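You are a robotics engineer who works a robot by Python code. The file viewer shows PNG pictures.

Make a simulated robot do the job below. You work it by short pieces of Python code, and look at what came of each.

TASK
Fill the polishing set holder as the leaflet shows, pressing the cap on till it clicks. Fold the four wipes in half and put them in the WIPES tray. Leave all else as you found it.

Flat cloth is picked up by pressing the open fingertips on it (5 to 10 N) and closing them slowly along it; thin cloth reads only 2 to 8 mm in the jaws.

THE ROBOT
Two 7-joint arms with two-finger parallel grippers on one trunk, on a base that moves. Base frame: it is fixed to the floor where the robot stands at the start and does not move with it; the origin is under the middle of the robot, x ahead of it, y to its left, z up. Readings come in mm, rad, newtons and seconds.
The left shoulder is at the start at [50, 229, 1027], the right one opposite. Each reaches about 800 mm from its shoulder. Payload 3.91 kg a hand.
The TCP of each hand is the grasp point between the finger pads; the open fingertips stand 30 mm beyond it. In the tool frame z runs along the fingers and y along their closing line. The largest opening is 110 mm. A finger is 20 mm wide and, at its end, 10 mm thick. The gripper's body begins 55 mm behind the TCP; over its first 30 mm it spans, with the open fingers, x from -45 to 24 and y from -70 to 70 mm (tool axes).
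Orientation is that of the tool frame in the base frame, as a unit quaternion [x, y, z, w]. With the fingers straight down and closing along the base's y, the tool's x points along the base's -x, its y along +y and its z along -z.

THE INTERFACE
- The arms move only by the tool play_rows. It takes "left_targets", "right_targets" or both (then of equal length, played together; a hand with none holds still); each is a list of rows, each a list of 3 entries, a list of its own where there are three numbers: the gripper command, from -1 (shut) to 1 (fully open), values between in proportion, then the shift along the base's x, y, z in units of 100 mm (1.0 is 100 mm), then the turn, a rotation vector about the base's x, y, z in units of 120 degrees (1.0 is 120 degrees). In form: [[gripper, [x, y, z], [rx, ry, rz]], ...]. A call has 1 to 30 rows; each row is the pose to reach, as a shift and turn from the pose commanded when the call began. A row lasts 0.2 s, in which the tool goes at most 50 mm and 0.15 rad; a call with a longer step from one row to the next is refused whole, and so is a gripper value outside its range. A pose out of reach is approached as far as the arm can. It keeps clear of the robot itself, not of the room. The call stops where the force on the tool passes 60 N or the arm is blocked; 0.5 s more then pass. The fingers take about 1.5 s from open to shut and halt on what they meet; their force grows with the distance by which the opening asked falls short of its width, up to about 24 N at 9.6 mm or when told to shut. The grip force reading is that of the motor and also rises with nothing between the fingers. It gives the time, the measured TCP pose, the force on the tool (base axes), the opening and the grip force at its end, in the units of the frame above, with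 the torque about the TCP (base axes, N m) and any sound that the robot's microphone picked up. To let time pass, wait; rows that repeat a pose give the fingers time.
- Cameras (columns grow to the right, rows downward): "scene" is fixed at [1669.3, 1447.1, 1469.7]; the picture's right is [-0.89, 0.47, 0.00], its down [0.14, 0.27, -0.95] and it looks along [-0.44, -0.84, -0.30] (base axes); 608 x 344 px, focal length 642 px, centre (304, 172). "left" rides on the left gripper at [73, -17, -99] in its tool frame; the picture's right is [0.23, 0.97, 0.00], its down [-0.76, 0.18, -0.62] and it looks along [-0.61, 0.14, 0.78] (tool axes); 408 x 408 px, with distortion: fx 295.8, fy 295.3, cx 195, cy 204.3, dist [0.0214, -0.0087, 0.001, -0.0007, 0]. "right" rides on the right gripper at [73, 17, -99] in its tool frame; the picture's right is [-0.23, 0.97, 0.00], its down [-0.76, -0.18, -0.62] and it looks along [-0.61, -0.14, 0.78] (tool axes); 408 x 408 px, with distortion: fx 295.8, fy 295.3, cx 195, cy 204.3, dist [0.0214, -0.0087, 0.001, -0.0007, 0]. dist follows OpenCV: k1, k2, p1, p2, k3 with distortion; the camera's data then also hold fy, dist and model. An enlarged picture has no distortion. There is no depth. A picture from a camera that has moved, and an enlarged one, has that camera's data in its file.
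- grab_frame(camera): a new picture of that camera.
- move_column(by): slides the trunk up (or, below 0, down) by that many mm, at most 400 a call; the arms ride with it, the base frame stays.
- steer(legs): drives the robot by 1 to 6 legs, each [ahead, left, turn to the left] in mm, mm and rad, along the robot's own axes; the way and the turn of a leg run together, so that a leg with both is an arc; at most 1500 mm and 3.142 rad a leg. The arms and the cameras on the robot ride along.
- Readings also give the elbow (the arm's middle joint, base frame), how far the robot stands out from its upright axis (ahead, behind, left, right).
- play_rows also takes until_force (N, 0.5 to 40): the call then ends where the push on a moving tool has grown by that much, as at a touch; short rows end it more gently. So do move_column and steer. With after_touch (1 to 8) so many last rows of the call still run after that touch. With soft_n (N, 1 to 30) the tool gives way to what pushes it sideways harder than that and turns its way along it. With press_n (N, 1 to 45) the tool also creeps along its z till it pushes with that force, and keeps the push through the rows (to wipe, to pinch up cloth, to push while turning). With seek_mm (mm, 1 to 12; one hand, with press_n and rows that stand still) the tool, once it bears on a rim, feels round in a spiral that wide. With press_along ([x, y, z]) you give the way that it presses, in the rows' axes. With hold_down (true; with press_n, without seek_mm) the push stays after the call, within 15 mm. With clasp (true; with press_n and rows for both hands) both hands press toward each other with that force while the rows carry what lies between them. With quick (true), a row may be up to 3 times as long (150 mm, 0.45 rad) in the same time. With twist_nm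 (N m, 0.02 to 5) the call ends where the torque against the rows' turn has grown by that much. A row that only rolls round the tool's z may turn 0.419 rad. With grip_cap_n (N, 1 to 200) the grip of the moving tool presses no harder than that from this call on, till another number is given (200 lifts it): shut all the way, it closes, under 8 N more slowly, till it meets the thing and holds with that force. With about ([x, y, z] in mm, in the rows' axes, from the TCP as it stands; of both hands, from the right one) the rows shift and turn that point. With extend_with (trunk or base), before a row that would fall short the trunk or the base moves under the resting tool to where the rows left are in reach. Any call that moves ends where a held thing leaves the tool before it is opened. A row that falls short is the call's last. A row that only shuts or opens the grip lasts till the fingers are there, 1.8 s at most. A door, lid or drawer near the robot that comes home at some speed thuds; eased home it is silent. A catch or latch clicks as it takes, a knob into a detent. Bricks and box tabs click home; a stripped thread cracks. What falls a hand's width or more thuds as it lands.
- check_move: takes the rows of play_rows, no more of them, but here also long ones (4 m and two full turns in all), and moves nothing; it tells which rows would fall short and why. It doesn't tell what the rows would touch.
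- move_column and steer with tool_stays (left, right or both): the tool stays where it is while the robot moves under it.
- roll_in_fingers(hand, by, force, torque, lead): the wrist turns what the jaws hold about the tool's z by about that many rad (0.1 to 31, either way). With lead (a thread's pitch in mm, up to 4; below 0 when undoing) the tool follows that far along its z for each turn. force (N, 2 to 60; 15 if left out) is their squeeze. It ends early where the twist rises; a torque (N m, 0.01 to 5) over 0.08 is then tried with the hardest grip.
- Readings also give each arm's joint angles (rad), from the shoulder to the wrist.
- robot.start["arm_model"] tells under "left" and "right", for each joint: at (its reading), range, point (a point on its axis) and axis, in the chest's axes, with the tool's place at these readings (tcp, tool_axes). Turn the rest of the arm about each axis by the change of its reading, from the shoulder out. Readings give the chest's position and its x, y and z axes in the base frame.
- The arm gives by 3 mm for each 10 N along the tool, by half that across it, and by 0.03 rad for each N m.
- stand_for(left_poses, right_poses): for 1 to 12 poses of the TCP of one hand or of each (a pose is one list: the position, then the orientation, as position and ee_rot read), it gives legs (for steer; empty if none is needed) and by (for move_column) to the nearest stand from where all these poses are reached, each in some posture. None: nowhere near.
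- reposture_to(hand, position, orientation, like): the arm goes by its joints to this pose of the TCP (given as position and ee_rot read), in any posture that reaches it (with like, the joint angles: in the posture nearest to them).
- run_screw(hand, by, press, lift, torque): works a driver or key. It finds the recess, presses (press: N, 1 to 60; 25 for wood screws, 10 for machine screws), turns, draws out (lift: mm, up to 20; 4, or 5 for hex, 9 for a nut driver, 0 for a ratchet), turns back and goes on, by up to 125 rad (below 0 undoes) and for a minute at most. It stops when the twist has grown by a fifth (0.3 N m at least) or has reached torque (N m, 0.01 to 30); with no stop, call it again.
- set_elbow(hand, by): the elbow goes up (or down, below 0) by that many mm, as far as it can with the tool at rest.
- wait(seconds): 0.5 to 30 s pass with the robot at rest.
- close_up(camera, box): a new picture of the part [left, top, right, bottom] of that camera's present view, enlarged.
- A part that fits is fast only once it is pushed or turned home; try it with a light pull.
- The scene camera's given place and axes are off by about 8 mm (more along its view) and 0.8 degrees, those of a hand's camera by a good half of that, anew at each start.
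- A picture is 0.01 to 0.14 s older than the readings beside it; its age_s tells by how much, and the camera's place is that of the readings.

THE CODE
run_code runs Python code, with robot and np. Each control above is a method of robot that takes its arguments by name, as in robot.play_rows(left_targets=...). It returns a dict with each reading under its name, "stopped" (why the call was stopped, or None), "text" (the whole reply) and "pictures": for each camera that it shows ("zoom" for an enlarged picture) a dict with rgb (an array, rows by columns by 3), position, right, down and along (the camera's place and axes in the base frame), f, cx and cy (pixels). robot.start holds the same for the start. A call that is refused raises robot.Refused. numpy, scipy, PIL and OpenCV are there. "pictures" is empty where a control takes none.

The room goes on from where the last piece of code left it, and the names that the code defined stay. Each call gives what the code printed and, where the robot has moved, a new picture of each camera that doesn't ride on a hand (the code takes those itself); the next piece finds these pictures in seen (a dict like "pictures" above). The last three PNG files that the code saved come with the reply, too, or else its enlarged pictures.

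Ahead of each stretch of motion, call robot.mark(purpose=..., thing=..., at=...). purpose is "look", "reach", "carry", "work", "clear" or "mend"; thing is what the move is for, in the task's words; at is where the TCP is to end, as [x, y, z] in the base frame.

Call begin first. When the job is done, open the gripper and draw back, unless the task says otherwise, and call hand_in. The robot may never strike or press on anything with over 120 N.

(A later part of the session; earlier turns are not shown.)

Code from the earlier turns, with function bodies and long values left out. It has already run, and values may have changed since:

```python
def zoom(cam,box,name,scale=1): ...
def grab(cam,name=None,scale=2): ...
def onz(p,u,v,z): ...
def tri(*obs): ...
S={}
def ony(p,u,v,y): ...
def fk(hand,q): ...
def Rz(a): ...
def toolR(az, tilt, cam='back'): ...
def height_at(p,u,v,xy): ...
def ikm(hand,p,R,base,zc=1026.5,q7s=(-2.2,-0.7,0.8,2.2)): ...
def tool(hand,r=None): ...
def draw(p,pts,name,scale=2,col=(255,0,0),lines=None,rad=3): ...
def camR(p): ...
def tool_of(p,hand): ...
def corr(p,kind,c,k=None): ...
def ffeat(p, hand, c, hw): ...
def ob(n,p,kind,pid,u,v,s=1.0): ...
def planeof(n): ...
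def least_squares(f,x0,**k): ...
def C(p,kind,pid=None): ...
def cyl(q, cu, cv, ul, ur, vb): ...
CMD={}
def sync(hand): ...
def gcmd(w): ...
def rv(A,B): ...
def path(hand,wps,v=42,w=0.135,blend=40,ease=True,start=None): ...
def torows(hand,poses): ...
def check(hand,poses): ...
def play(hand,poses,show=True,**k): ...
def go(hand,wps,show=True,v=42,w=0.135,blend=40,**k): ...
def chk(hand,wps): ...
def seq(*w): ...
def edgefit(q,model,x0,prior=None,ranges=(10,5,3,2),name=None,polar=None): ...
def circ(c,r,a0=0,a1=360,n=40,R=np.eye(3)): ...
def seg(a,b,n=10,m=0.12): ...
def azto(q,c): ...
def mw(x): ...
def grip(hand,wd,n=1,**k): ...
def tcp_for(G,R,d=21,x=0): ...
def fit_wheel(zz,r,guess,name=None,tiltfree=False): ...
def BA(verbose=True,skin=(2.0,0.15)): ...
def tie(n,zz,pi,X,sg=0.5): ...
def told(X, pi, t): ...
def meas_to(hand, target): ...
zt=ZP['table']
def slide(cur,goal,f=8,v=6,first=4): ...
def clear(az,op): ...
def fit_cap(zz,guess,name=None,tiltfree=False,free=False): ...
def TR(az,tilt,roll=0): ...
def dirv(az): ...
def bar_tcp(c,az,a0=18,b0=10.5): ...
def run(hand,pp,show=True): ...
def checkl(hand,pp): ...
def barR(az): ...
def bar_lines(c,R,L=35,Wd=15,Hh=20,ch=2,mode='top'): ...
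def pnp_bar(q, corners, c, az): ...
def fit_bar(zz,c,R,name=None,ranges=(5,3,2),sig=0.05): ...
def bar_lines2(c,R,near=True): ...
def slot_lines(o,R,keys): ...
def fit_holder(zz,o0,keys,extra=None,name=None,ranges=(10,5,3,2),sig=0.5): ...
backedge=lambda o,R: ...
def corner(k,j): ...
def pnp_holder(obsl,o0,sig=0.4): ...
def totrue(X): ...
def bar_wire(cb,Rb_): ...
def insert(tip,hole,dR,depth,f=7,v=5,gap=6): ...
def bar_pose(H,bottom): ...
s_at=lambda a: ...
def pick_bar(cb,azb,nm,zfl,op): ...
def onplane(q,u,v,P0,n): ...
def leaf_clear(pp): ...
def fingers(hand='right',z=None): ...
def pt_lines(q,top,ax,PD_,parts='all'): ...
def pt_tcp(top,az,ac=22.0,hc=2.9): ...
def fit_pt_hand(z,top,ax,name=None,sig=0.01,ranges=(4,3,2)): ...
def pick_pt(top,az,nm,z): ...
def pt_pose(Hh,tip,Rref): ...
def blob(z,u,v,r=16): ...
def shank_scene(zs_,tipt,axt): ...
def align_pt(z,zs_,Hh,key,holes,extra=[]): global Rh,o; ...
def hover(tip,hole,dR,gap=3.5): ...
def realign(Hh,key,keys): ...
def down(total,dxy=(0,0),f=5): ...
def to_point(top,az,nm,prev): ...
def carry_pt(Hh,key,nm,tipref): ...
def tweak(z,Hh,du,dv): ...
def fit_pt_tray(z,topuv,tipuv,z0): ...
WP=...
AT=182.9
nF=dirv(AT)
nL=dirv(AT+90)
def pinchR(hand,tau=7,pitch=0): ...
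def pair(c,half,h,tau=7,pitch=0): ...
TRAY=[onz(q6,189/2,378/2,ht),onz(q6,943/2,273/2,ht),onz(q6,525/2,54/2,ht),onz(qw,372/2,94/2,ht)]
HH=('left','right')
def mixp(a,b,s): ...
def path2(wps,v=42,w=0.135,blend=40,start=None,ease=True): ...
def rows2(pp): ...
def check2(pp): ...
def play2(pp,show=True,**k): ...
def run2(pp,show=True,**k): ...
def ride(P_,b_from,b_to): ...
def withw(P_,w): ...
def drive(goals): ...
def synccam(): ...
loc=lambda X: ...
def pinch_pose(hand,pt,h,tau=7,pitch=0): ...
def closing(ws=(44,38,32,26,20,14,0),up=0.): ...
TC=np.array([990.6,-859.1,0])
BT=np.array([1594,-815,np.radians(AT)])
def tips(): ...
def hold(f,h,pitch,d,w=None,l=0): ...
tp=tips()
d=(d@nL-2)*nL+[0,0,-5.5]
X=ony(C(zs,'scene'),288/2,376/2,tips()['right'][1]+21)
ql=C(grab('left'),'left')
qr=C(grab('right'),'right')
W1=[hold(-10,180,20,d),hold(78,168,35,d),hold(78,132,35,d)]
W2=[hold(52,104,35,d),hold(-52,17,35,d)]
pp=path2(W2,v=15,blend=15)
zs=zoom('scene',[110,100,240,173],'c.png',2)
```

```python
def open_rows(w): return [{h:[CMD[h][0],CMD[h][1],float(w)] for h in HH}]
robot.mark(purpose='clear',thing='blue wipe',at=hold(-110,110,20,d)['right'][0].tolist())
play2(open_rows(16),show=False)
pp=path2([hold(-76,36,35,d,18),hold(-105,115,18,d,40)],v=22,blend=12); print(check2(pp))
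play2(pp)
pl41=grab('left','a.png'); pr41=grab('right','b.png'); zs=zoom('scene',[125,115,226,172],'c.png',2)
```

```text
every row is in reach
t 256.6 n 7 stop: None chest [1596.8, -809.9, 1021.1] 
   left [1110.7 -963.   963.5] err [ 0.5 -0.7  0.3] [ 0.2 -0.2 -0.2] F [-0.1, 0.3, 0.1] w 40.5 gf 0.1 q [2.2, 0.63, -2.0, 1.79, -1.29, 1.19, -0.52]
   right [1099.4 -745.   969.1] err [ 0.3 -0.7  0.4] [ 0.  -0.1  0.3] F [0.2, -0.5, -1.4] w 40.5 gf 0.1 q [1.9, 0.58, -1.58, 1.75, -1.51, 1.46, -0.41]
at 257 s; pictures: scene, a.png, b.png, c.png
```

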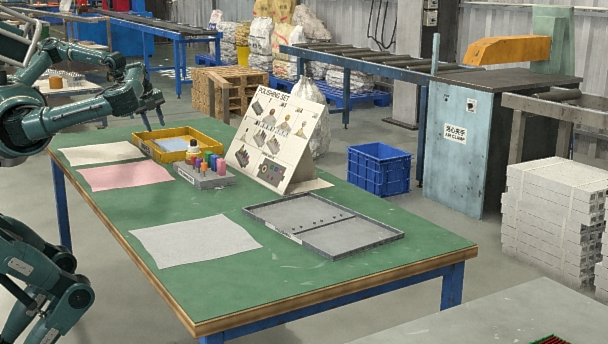

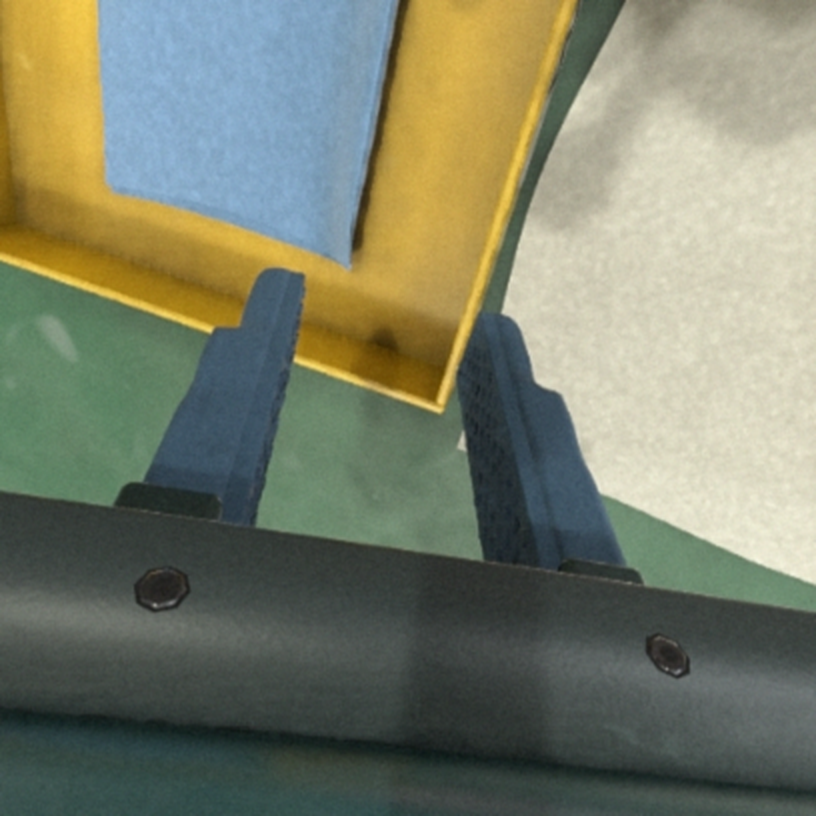

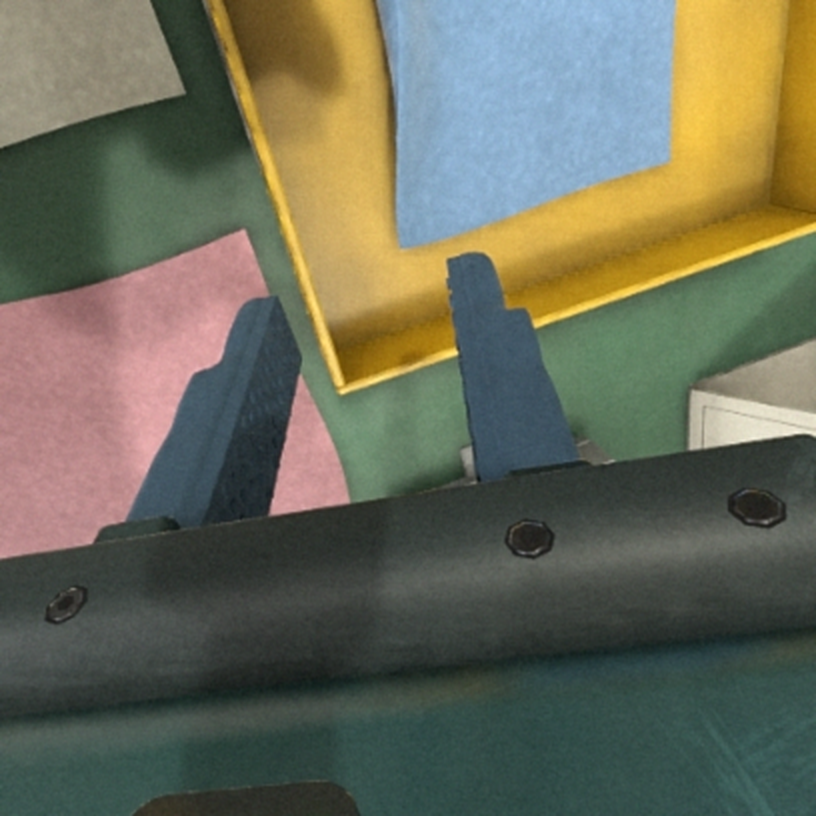

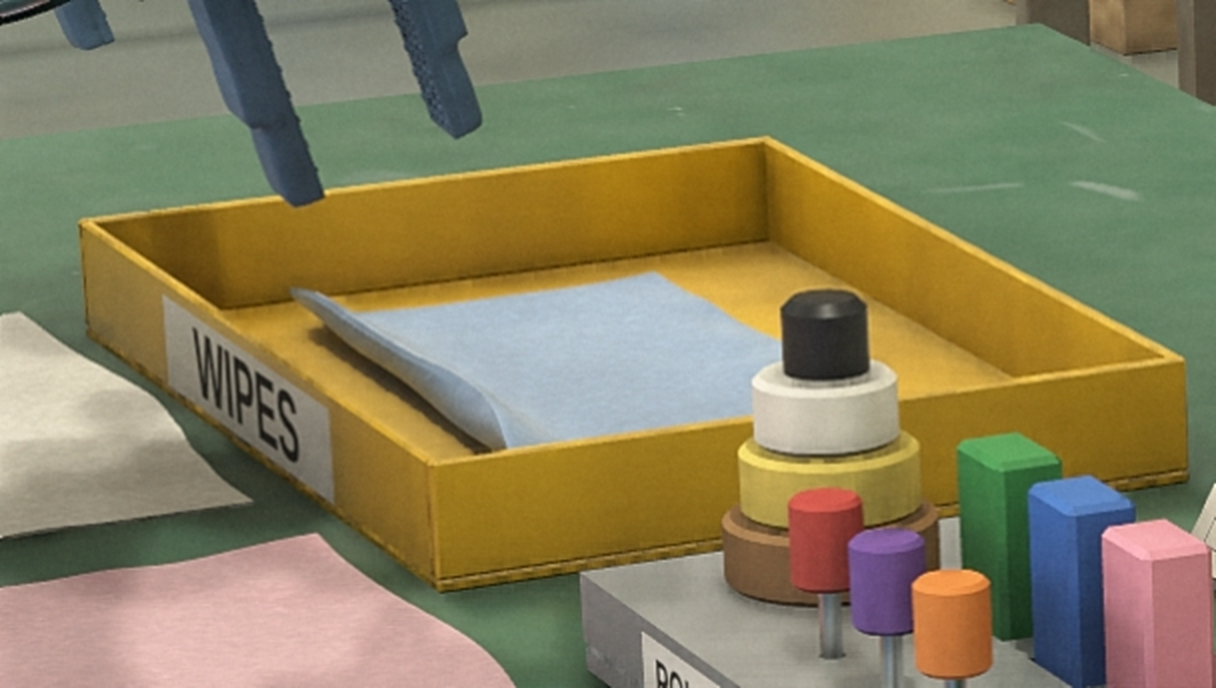

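```python
print(WP)
print(CMD)
p=grab('scene','s.png')
z=zoom('scene',[70,90,270,203],'z.png',2)
```

```text
{'white': [array([ 1393.7, -1051.8,   824.9]), array([ 1130. , -1051.5,   824.9]), array([1123.8, -796.3,  824.9]), array([1386.6, -793.6,  824.9])], 'pink': [array([1376.3, -741.9,  824.9]), array([1116.5, -751.3,  824.9]), array([1106.6, -496.3,  824.9]), array([1371.2, -487.6,  824.9])], 'blue': [array([1362.3, -435.7,  824.9]), array([1102. , -436.4,  824.9]), array([1092.3, -183. ,  824.9]), array([1353. , -176.8,  824.9])], 'grey': [array([1348.4, -124.9,  824.9]), array([1086.1, -129.3,  824.9]), array([1077.7,  125.3,  824.9]), array([1339.3,  132.9,  824.9])]}
{'left': [array([1110.2, -962.3,  963.2]), array([[-0. ,  0.9, -0.3],
       [ 1. ,  0. ,  0.1],
       [ 0.1, -0.3, -0.9]]), 40], 'right': [array([1099.1, -744.3,  968.7]), array([[ 0.1, -0.9, -0.3],
       [-1. , -0. , -0.1],
       [ 0.1,  0.3, -0.9]]), 40]}
at 257 s; pictures: s.png, z.png
```

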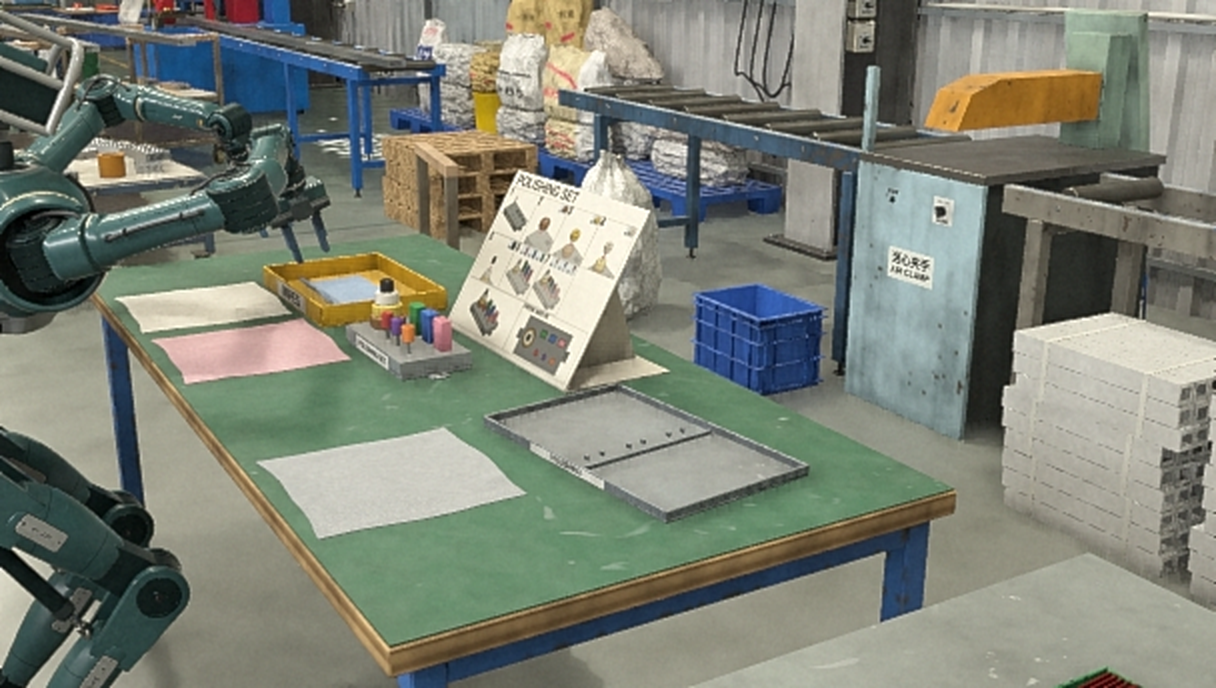

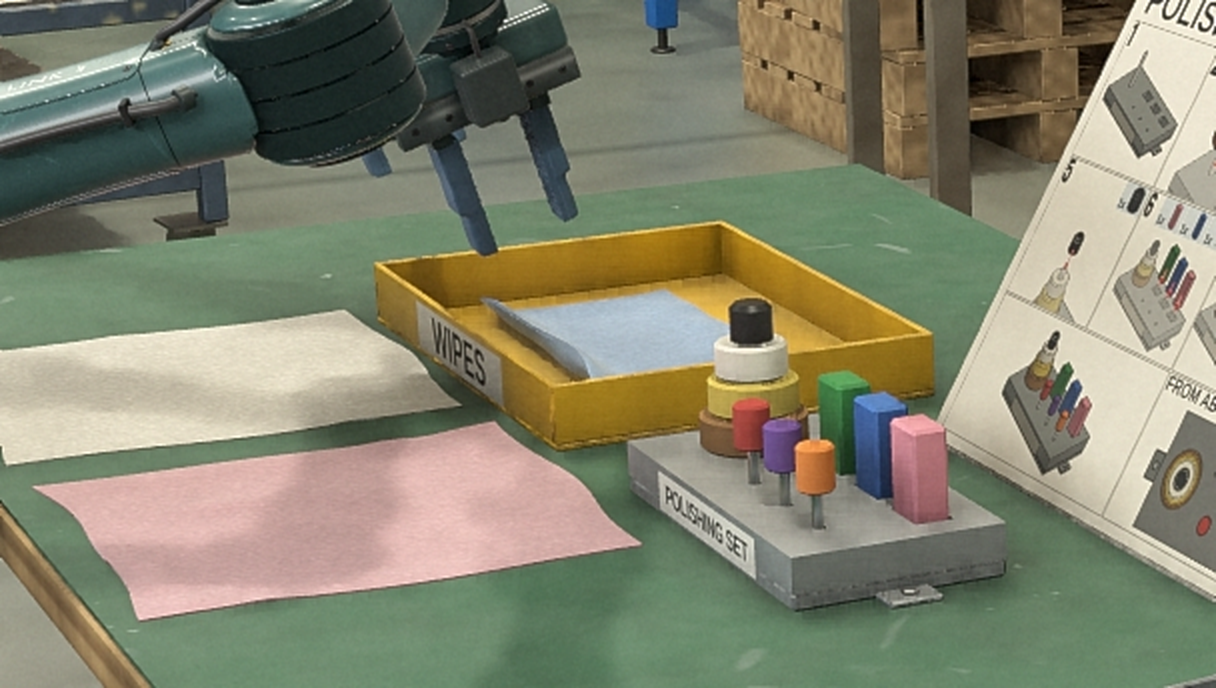

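```python
z=zoom('scene',[135,122,205,162],'z.png',2)
pl=grab('left','l.png'); pr=grab('right','r.png')
cP=np.mean(WP['pink'],0); print(cP)
pp=path2([withw(pair(cP,108,105),50)],v=42,blend=30)
print(len(pp),check2(pp))
print(S['robot x, y, heading'])
```

```text
[1242.6 -619.3  824.9]
8 every row is in reach
[1594.6, -811.6, -3.088]
at 257 s; pictures: scene, z.png, l.png, r.png
```

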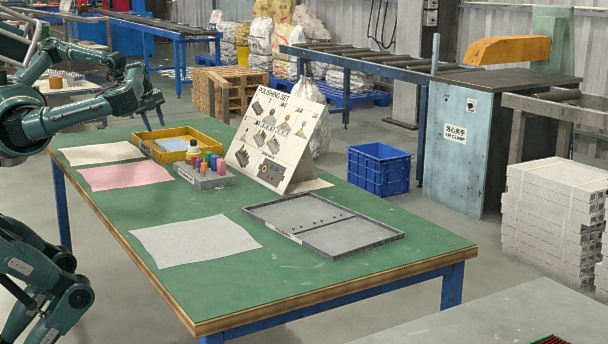

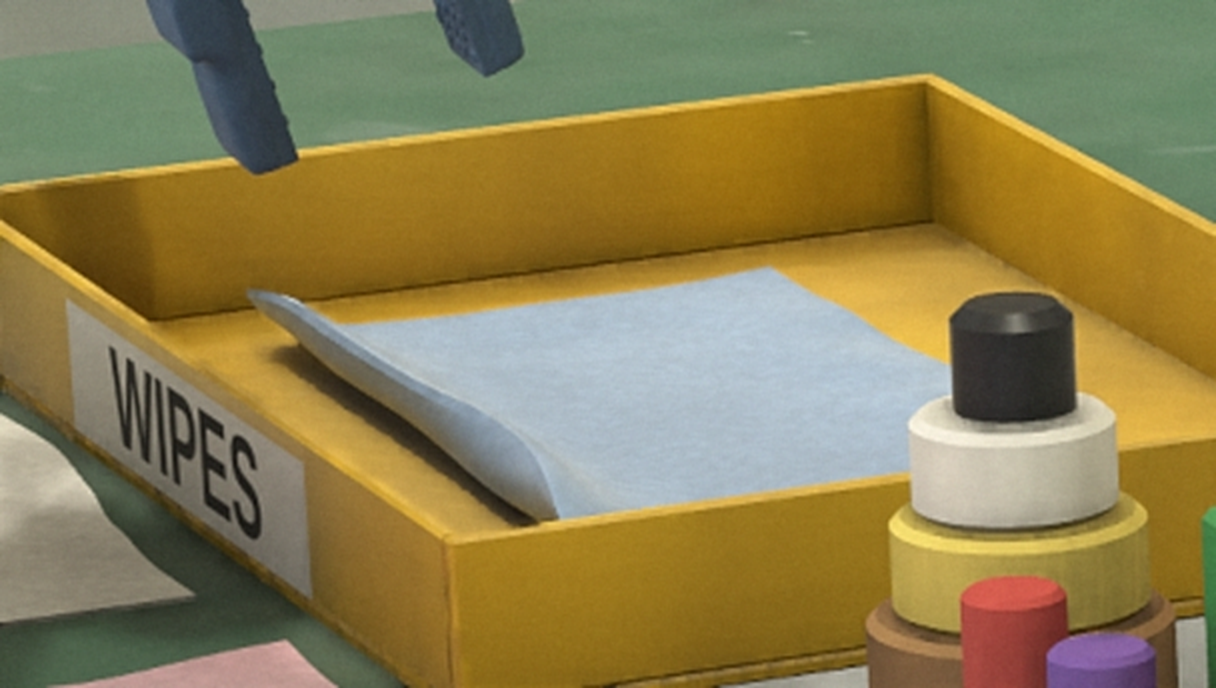

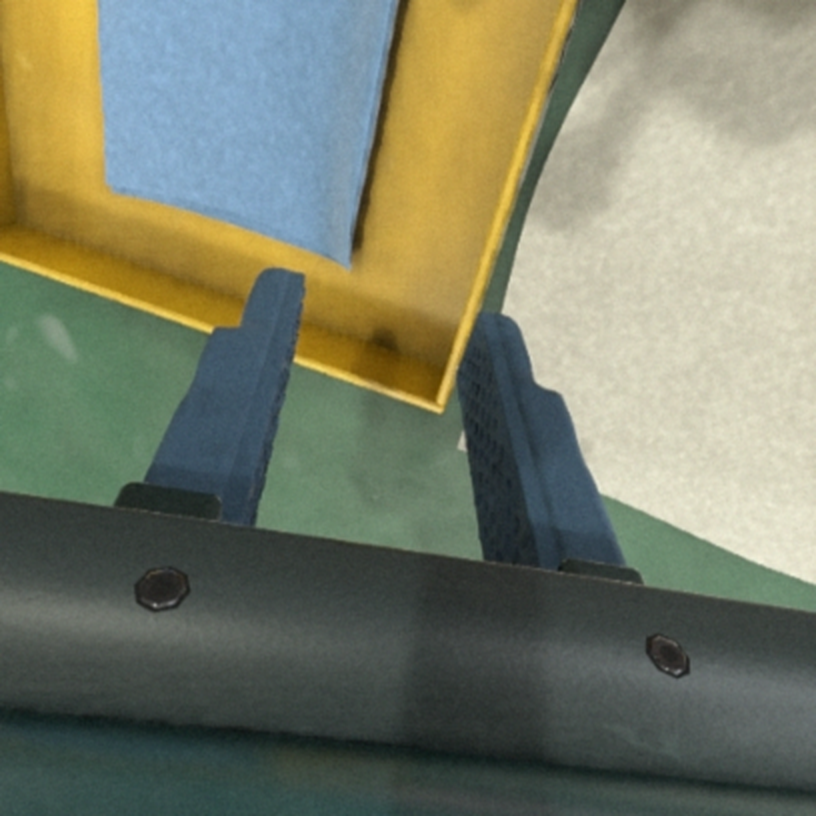

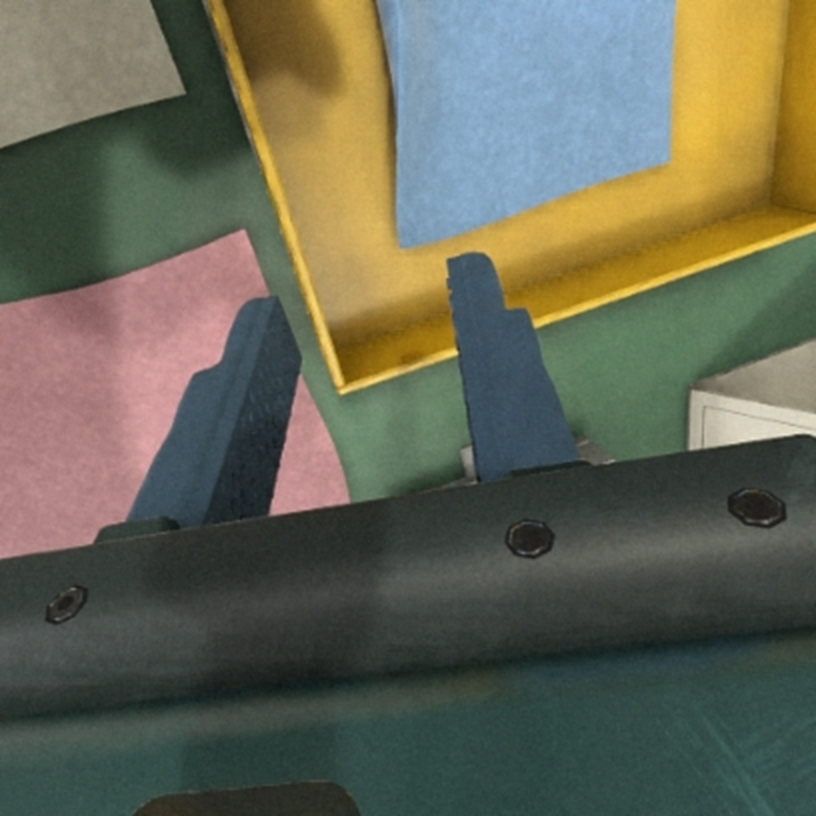

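```python
def loc(p,c=None):
    c=TC if c is None else c
    q=np.array(p,float)-np.array([c[0],c[1],zt]); return np.array([q@nF,q@nL,q[2]]).round(1)
cz=C(z,'scene'); cl=C(pl,'left'); cr=C(pr,'right')
try:
    a=tri([(cz,250/2,292/2),(cl,351/2,268/2)]); print(a)
    b=tri([(cz,772/2,268/2),(cl,108/2,190/2)]); print(b)
except Exception as e: print(e)
print(TC)
```

```text
ray() missing 1 required positional argument: 'v'
[ 990.6 -859.1    0. ]
at 257 s; pictures: none, as the robot has not moved
```

```python
a=tri((cz,250/2,292/2),(cl,351/2,268/2)); print(loc(a[0]),a[1])
b=tri((cz,772/2,268/2),(cl,108/2,190/2)); print(loc(b[0]),b[1])
c=tri((cz,152/2,320/2),(cl,440/2,375/2)); print(loc(c[0]),c[1])
for hh in (4,10,20): print(hh,loc(onz(cr,402/2,248/2,zt+hh)),loc(onz(cr,668/2,160/2,zt+hh)))
```

```text
[-65.8 125.7  18. ] [1.0005470264067775, 1.0005470264068388]
[ 58.4 130.9   5.2] [3.21402816109707, 3.2140281610970716]
[-96.8 156.8   9.1] [17.572598030780497, 17.572598030779996]
4 [ -67.6 -125.3    4. ] [  64.3 -123.2    4. ]
10 [ -69.  -123.5   10. ] [  59.7 -121.4   10. ]
20 [ -71.4 -120.5   20. ] [  52.1 -118.5   20. ]
at 257 s; pictures: none, as the robot has not moved
```

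```python
P0=pair(cP,108,105)
robot.mark(purpose='reach',thing='pink wipe',at=[float(x) for x in pair(cP,108,0)['right'][0]])
pp=path2([withw(P0,50)],v=42,blend=30)
r=play2(pp)
pl=grab('left','l.png'); pr=grab('right','r.png')
```

```text
t 258.6 n 8 stop: None chest [1597.0, -809.8, 1021.9] 
   left [1248.7 -730.5  958.6] err [ 0.4  0.3 -0.1] [-0.4 -0.1  0.1] F [-0.3, -0.3, 0.1] w 49.5 gf 0.2 q [2.18, 0.03, -1.78, 1.66, -0.95, 1.25, -0.08]
   right [1237.6 -507.5  959.1] err [0.6 0.3 0.4] [-0.2  0.1  0.3] F [0.0, -0.4, -0.8] w 49.5 gf 0.1 q [1.92, 1.37, -1.51, 2.1, -1.21, 1.79, -0.78]
at 259 s; pictures: scene, l.png, r.png
```

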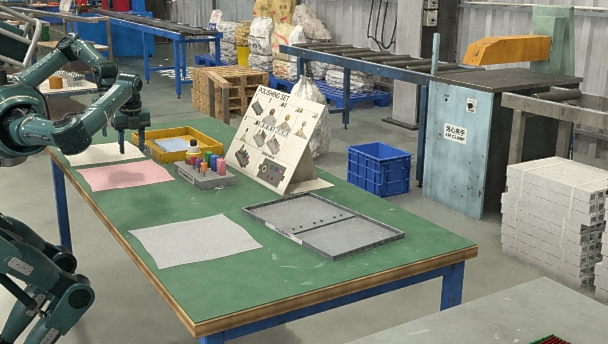

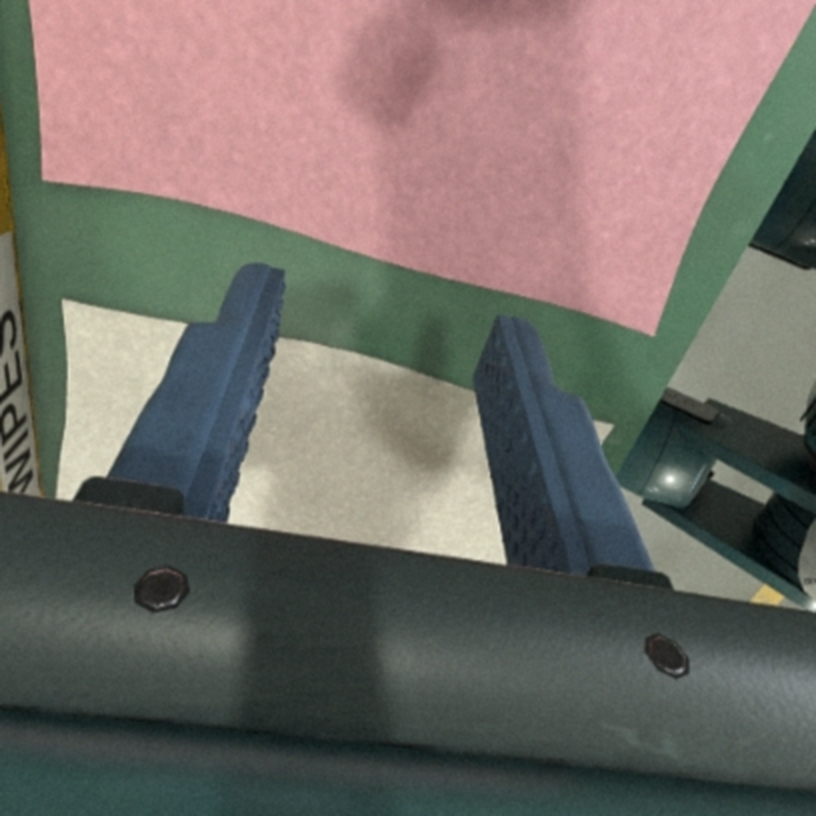

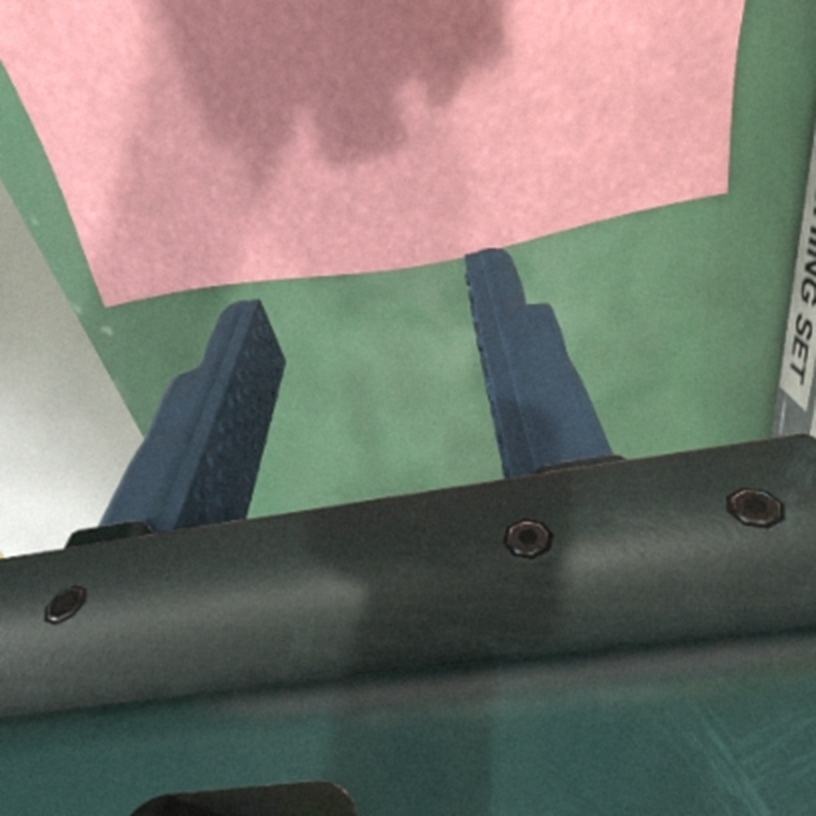

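```python
cl=C(pl,'left'); cr=C(pr,'right')
Lp={'far':(43,181),'near':(655,335),'e1':(200,205),'e2':(300,235),'e3':(360,256),'e4':(450,279),'farE':(30,5),'nearE':(812,8)}
Rp={'near':(106,306),'far':(728,193),'e1':(250,283),'e2':(380,271),'e3':(440,262),'e4':(560,232),'nearE':(3,65),'farE':(744,5)}
for dz in (-4.5,1.5):
    print('dz',dz)
    print(' L',{k:loc(onz(cl,u/2,v/2,zt+dz),cP)[:2].tolist() for k,(u,v) in Lp.items()})
    print(' R',{k:loc(onz(cr,u/2,v/2,zt+dz),cP)[:2].tolist() for k,(u,v) in Rp.items()})
print([loc(q,cP)[:2].tolist() for q in WP['pink']])
print('white corners from left cam',loc(onz(cl,63/2,299/2,zt-2),np.mean(WP['white'],0)),loc(onz(cl,613/2,424/2,zt-2),np.mean(WP['white'],0)),[loc(q,np.mean(WP['white'],0))[:2].tolist() for q in WP['white']])
```

```text
dz -4.5
 L {'far': [128.0, 124.7], 'near': [-133.2, 132.5], 'e1': [69.8, 120.3], 'e2': [30.0, 123.1], 'e3': [4.5, 126.2], 'e4': [-34.9, 127.5], 'farE': [127.9, 67.7], 'nearE': [-128.6, 7.9]}
 R {'near': [-134.4, -123.6], 'far': [131.6, -131.2], 'e1': [-66.9, -126.7], 'e2': [-9.8, -133.2], 'e3': [16.1, -134.7], 'e4': [66.6, -132.7], 'nearE': [-127.2, -29.2], 'farE': [132.2, -68.7]}
dz 1.5
 L {'far': [125.2, 122.8], 'near': [-129.5, 130.4], 'e1': [68.5, 118.5], 'e2': [29.6, 121.3], 'e3': [4.8, 124.3], 'e4': [-33.6, 125.6], 'farE': [125.1, 67.3], 'nearE': [-125.0, 8.9]}
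 R {'near': [-130.7, -121.9], 'far': [128.9, -129.3], 'e1': [-64.8, -124.9], 'e2': [-9.1, -131.3], 'e3': [16.2, -132.8], 'e4': [65.5, -130.7], 'nearE': [-123.7, -29.8], 'farE': [129.5, -68.4]}
[[-127.3, 129.2], [132.7, 125.4], [129.6, -129.7], [-135.0, -125.0]]
white corners from left cam [ 122.8 -133.1   -2. ] [-133.2 -124.    -2. ] [[-128.5, 135.2], [134.8, 121.5], [128.1, -133.6], [-134.5, -123.0]]
at 259 s; pictures: none, as the robot has not moved
```

```python
def at(c,f,l): return np.array([c[0],c[1],0])+f*nF+l*nL
pL=at(cP,-2.3,104.5); pR=at(cP,-1.2,-112)
G={'left':pinch_pose('left',pL,-0.5),'right':pinch_pose('right',pR,4.5)}
pp=path2([G],v=26)
print(check2(pp))
r=play2(pp)
```

```text
every row is in reach
t 260.2 n 6 stop: None chest [1597.0, -810.0, 1020.6] 
   left [1250.9 -727.4  853.1] err [ 0.5 -0.2 -0.1] [-0.2 -0.2 -0.1] F [-0.3, 0.0, 0.2] w 49.5 gf 0.0 q [2.05, -0.04, -1.94, 1.74, -1.11, 1.03, 0.01]
   right [1238.4 -503.6  858.2] err [0.4 0.1 0. ] [-0.1  0.1  0.3] F [0.3, -0.4, -0.6] w 49.5 gf 0.0 q [1.71, 1.45, -1.62, 2.18, -1.42, 1.55, -0.83]
at 260 s; pictures: scene
```

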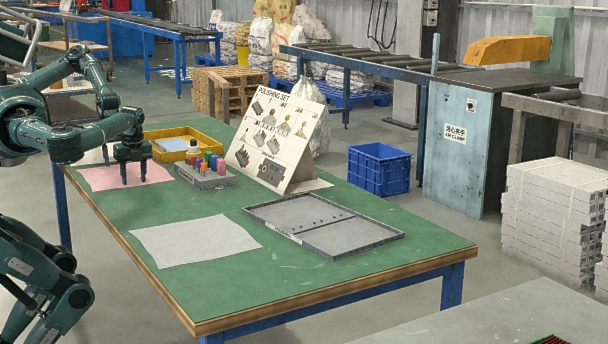

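```python
robot.mark(purpose='work',thing='pink wipe',at=[float(x) for x in pinch_pose('right',pR,0)[0]])
r=play2(open_rows(50)*2,press_n=7,press_along=[0,0,-1])
print(r['text'][-400:]); print({h:tips()[h] for h in HH})
```

```text
t 261.0 n 2 stop: None chest [1597.5, -810.2, 1020.8] 
   left [1250.7 -728.1  849.7] err [ 0.3 -0.9 -3.5] [-0.1 -0.3  0.1] F [-0.5, -0.2, 4.7] w 49.5 gf 0.0 q [2.05, -0.04, -1.95, 1.74, -1.12, 1.02, 0.01]
   right [1238.4 -503.5  855.1] err [ 0.4  0.2 -3.1] [0.1 0.3 0.2] F [1.0, 0.0, 4.9] w 49.5 gf 0.0 q [1.7, 1.45, -1.63, 2.19, -1.43, 1.54, -0.83]
s allow a turn about the tool's z of: [2.967, -3.316]
right joints allow a turn about the tool's z of: [3.84, -2.094]
trunk travel left (down, up): [-241.0, 262.0]
robot x, y, heading: [1594.6, -811.6, -3.088]
stands out: [400.0, 300.0, 300.0, 600.0]
chest position: [1597.5, -810.2, 1020.8]
chest axes: [[-0.9986, -0.0529, 0.0006], [0.0529, -0.9986, -0.0003], [0.0006, -0.0003, 1.0]]
stops so far: 1
{'left': array([1250.6, -724.5,  819.9]), 'right': array([1238.5, -507.1,  825.3])}
at 261 s; pictures: scene
```

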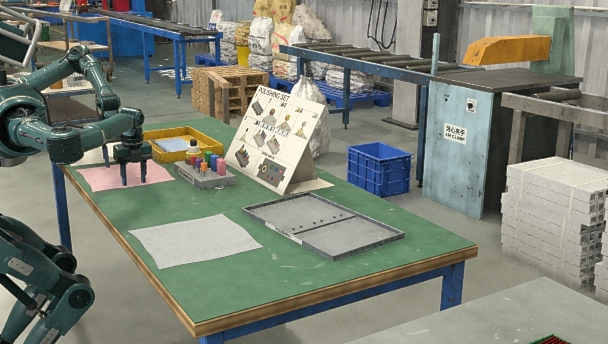

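```python
g=robot.grab_frame(camera='left'); print({k:v for k,v in g.items() if 'force' in k or 'position' in k})
pl=grab('left','l.png'); pr=grab('right','r.png')
```

```text
{}
at 261 s; pictures: l.png, r.png
```

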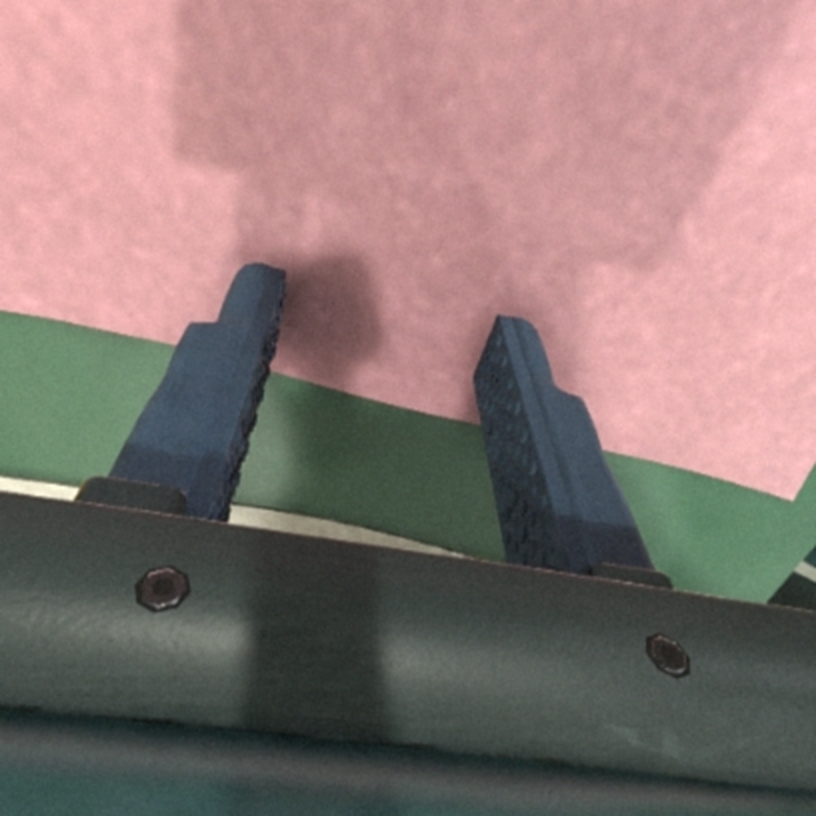

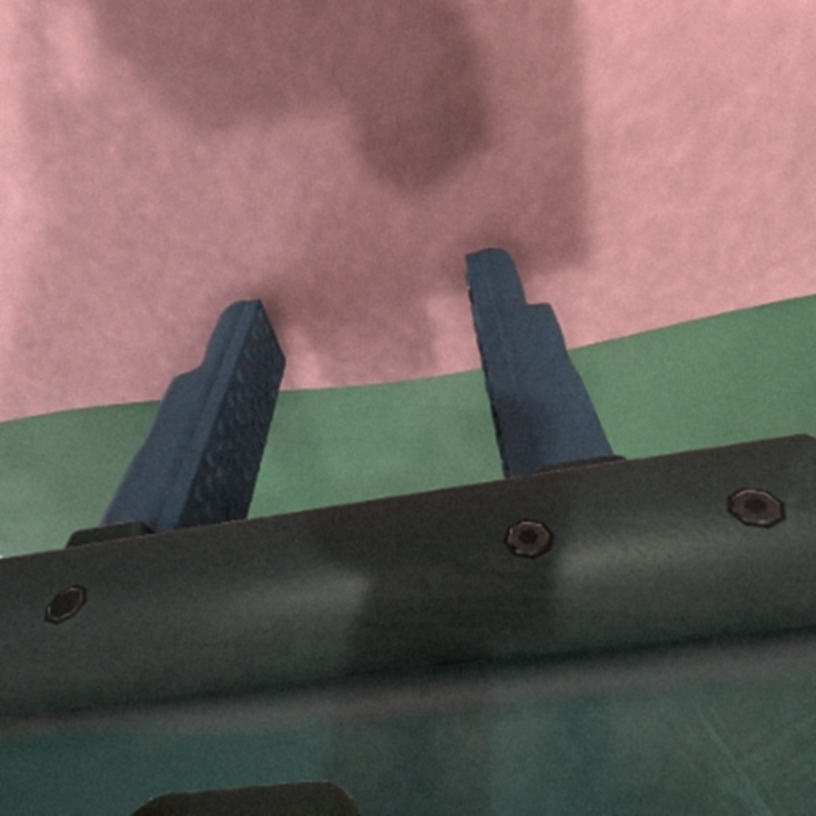

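```python
r=play2(closing((43,36,29,22,14,0),up=-1.0))
pl=grab('left','l.png'); pr=grab('right','r.png'); z=zoom('scene',[70,125,190,193],'z.png',2)
```

```text
t 268.2 n 6 stop: None chest [1597.7, -810.2, 1020.5] 
   left [1250.7 -727.8  849.6] err [0.  0.3 0.9] [0.2 0.4 0.2] F [0.4, 0.0, 6.3] w 2.5 gf 24.5 q [2.05, -0.04, -1.95, 1.74, -1.13, 1.01, 0.02]
   right [1237.5 -504.2  855.1] err [-0.9 -0.7  1. ] [-0.2 -0.  -0.2] F [0.5, 0.2, 6.2] w 5.5 gf 3.5 q [1.7, 1.45, -1.62, 2.18, -1.43, 1.54, -0.83]
at 268 s; pictures: scene, l.png, r.png, z.png
```

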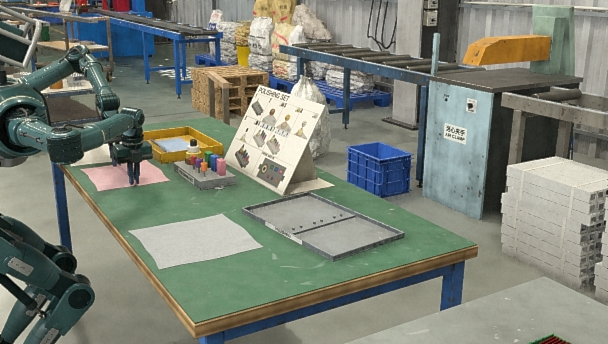

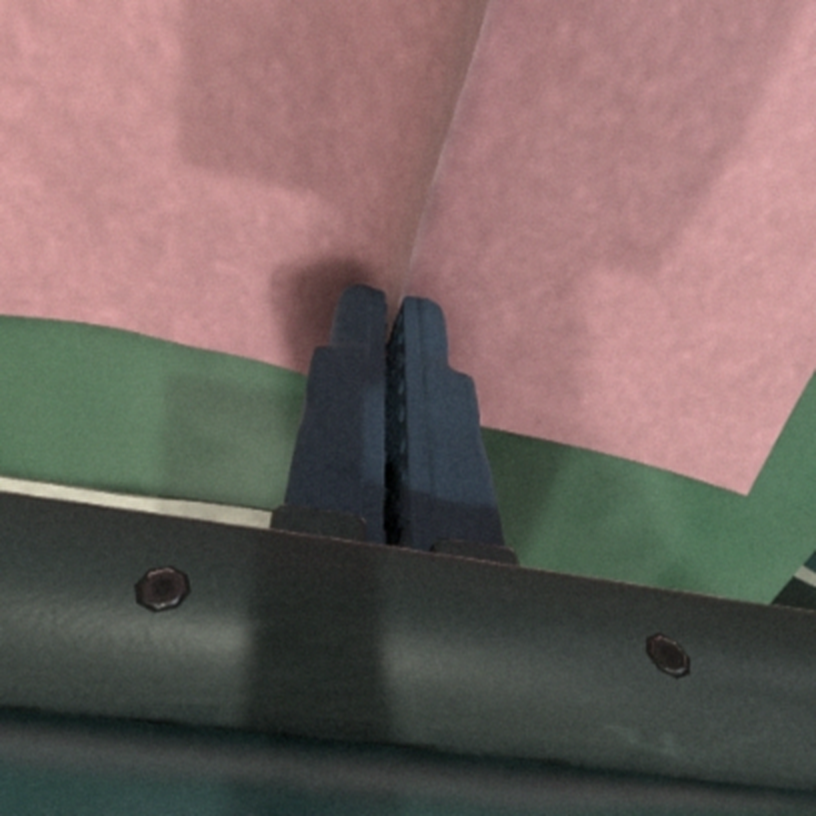

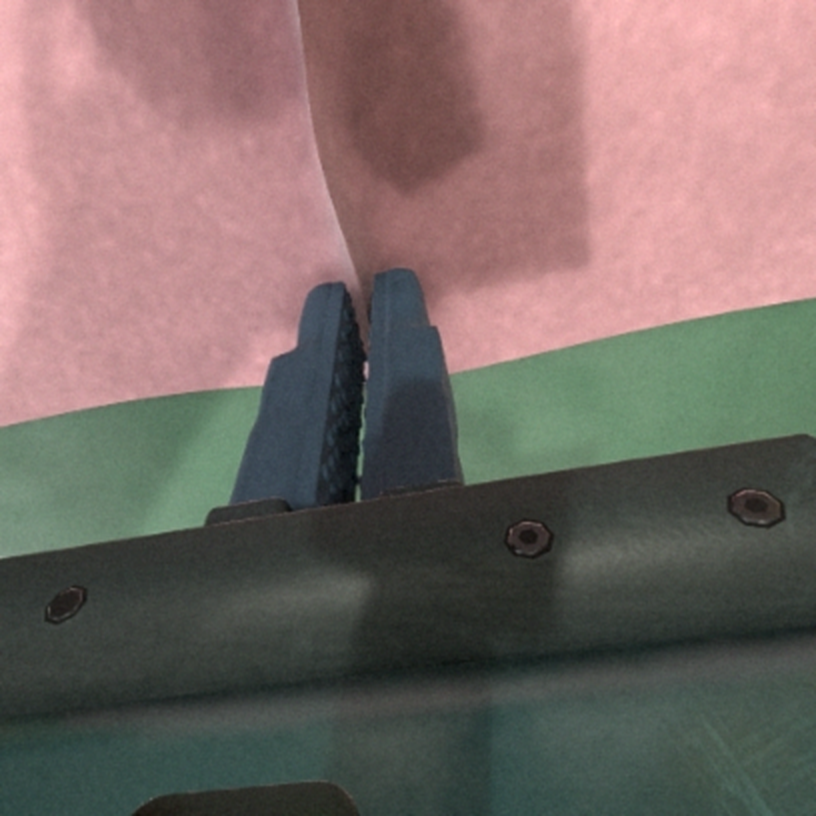

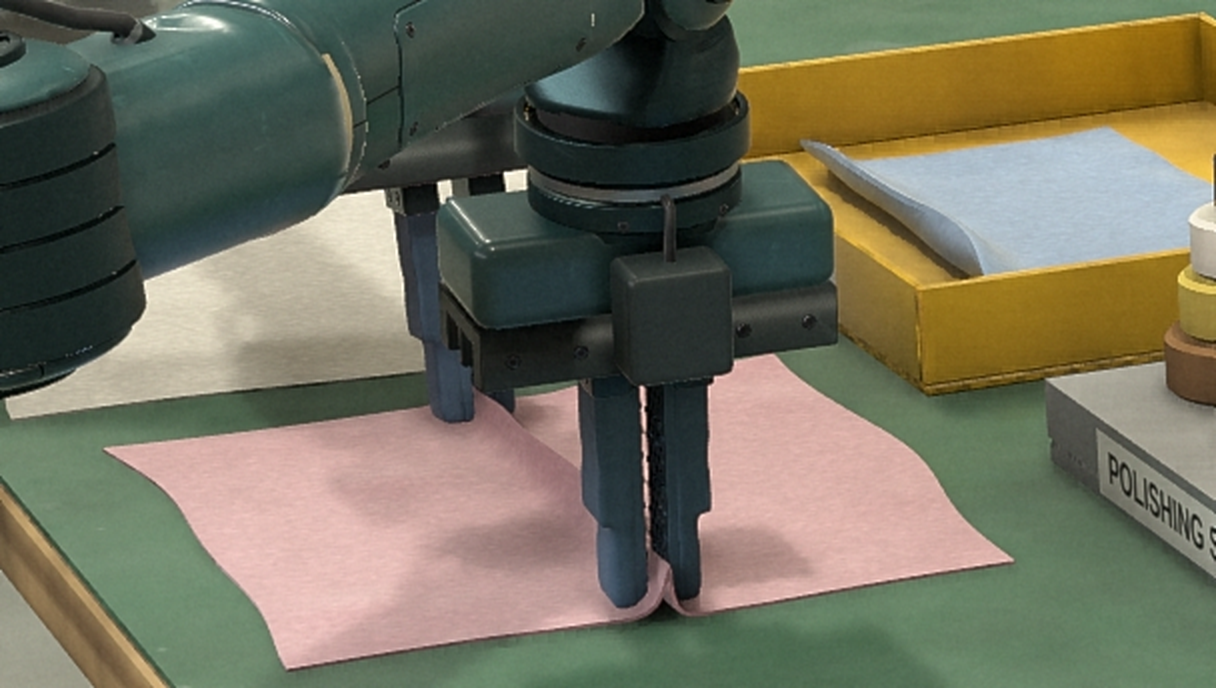

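```python
tp=tips(); d=tp['left']-tp['right']; print(d, d@nL, d@nF); d=(d@nL-2)*nL+np.array([0,0,-5.5])
def upby(dz,extra=np.zeros(3)): return {h:(CMD[h][0]+[0,0,dz]+extra,CMD[h][1]) for h in HH}
print(loc(0.5*(tp['left']+tp['right'])))
lift=path2([upby(165),hold(-150,188,8,d,l=-30),hold(-10,182,20,d),hold(78,170,35,d),hold(78,136,35,d)],v=24,blend=40)
print(len(lift),check2(lift))
for q in lift[::2]: print(loc(0.5*sum(q[h][0]+30*q[h][1][:,2] for h in HH)))
```

```text
[  12.2 -217.4   -5.4] 217.74106047995687 -1.1788424094922245
[-265.9 -230.1   -2.3]
28 every row is in reach
[-265.9 -230.1   10.4]
[-265.9 -230.1   56.7]
[-265.9 -230.1  102.9]
[-263.  -225.   148.2]
[-242.8 -190.3  167.4]
[-219.6 -150.2  172.2]
[-196.4 -110.2  177. ]
[-173.2  -70.1  181.9]
[-142.9  -35.1  185.3]
[-98.1 -18.9 184.4]
[-51.   -8.8 182.4]
[ -3.   -1.6 178.9]
[ 46.1   0.  172.6]
[ 78.    0.  145.2]
at 268 s; pictures: scene
```

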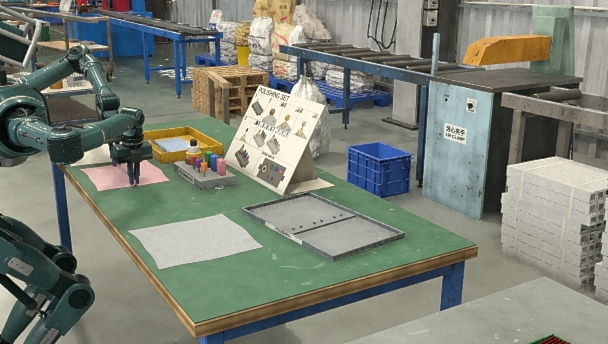

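```python
robot.mark(purpose='carry',thing='pink wipe',at=[float(x) for x in hold(-52,21,35,d)['right'][0]])
r=play2(lift)
pl=grab('left','l.png'); pr=grab('right','r.png'); z=zoom('scene',[110,85,260,170],'z.png',2)
```

```text
t 274.3 n 28 stop: None chest [1597.2, -809.8, 1021.9] 
   left [ 935.3 -973.   978.8] err [-0.1  0.6 -1.5] [-0.3  0.2 -0.4] F [-0.2, 0.8, 0.5] w 2.5 gf 24.1 q [1.97, 0.4, -1.91, 1.18, -1.5, 1.02, -0.81]
   right [ 923.7 -751.1  983.4] err [-0.4 -0.3 -2.4] [-0.3 -0.2 -0.1] F [-0.5, -0.2, -1.7] w 2.5 gf 24.2 q [1.81, 0.35, -1.6, 1.13, -1.74, 1.2, -0.77]
at 275 s; pictures: scene, l.png, r.png, z.png
```

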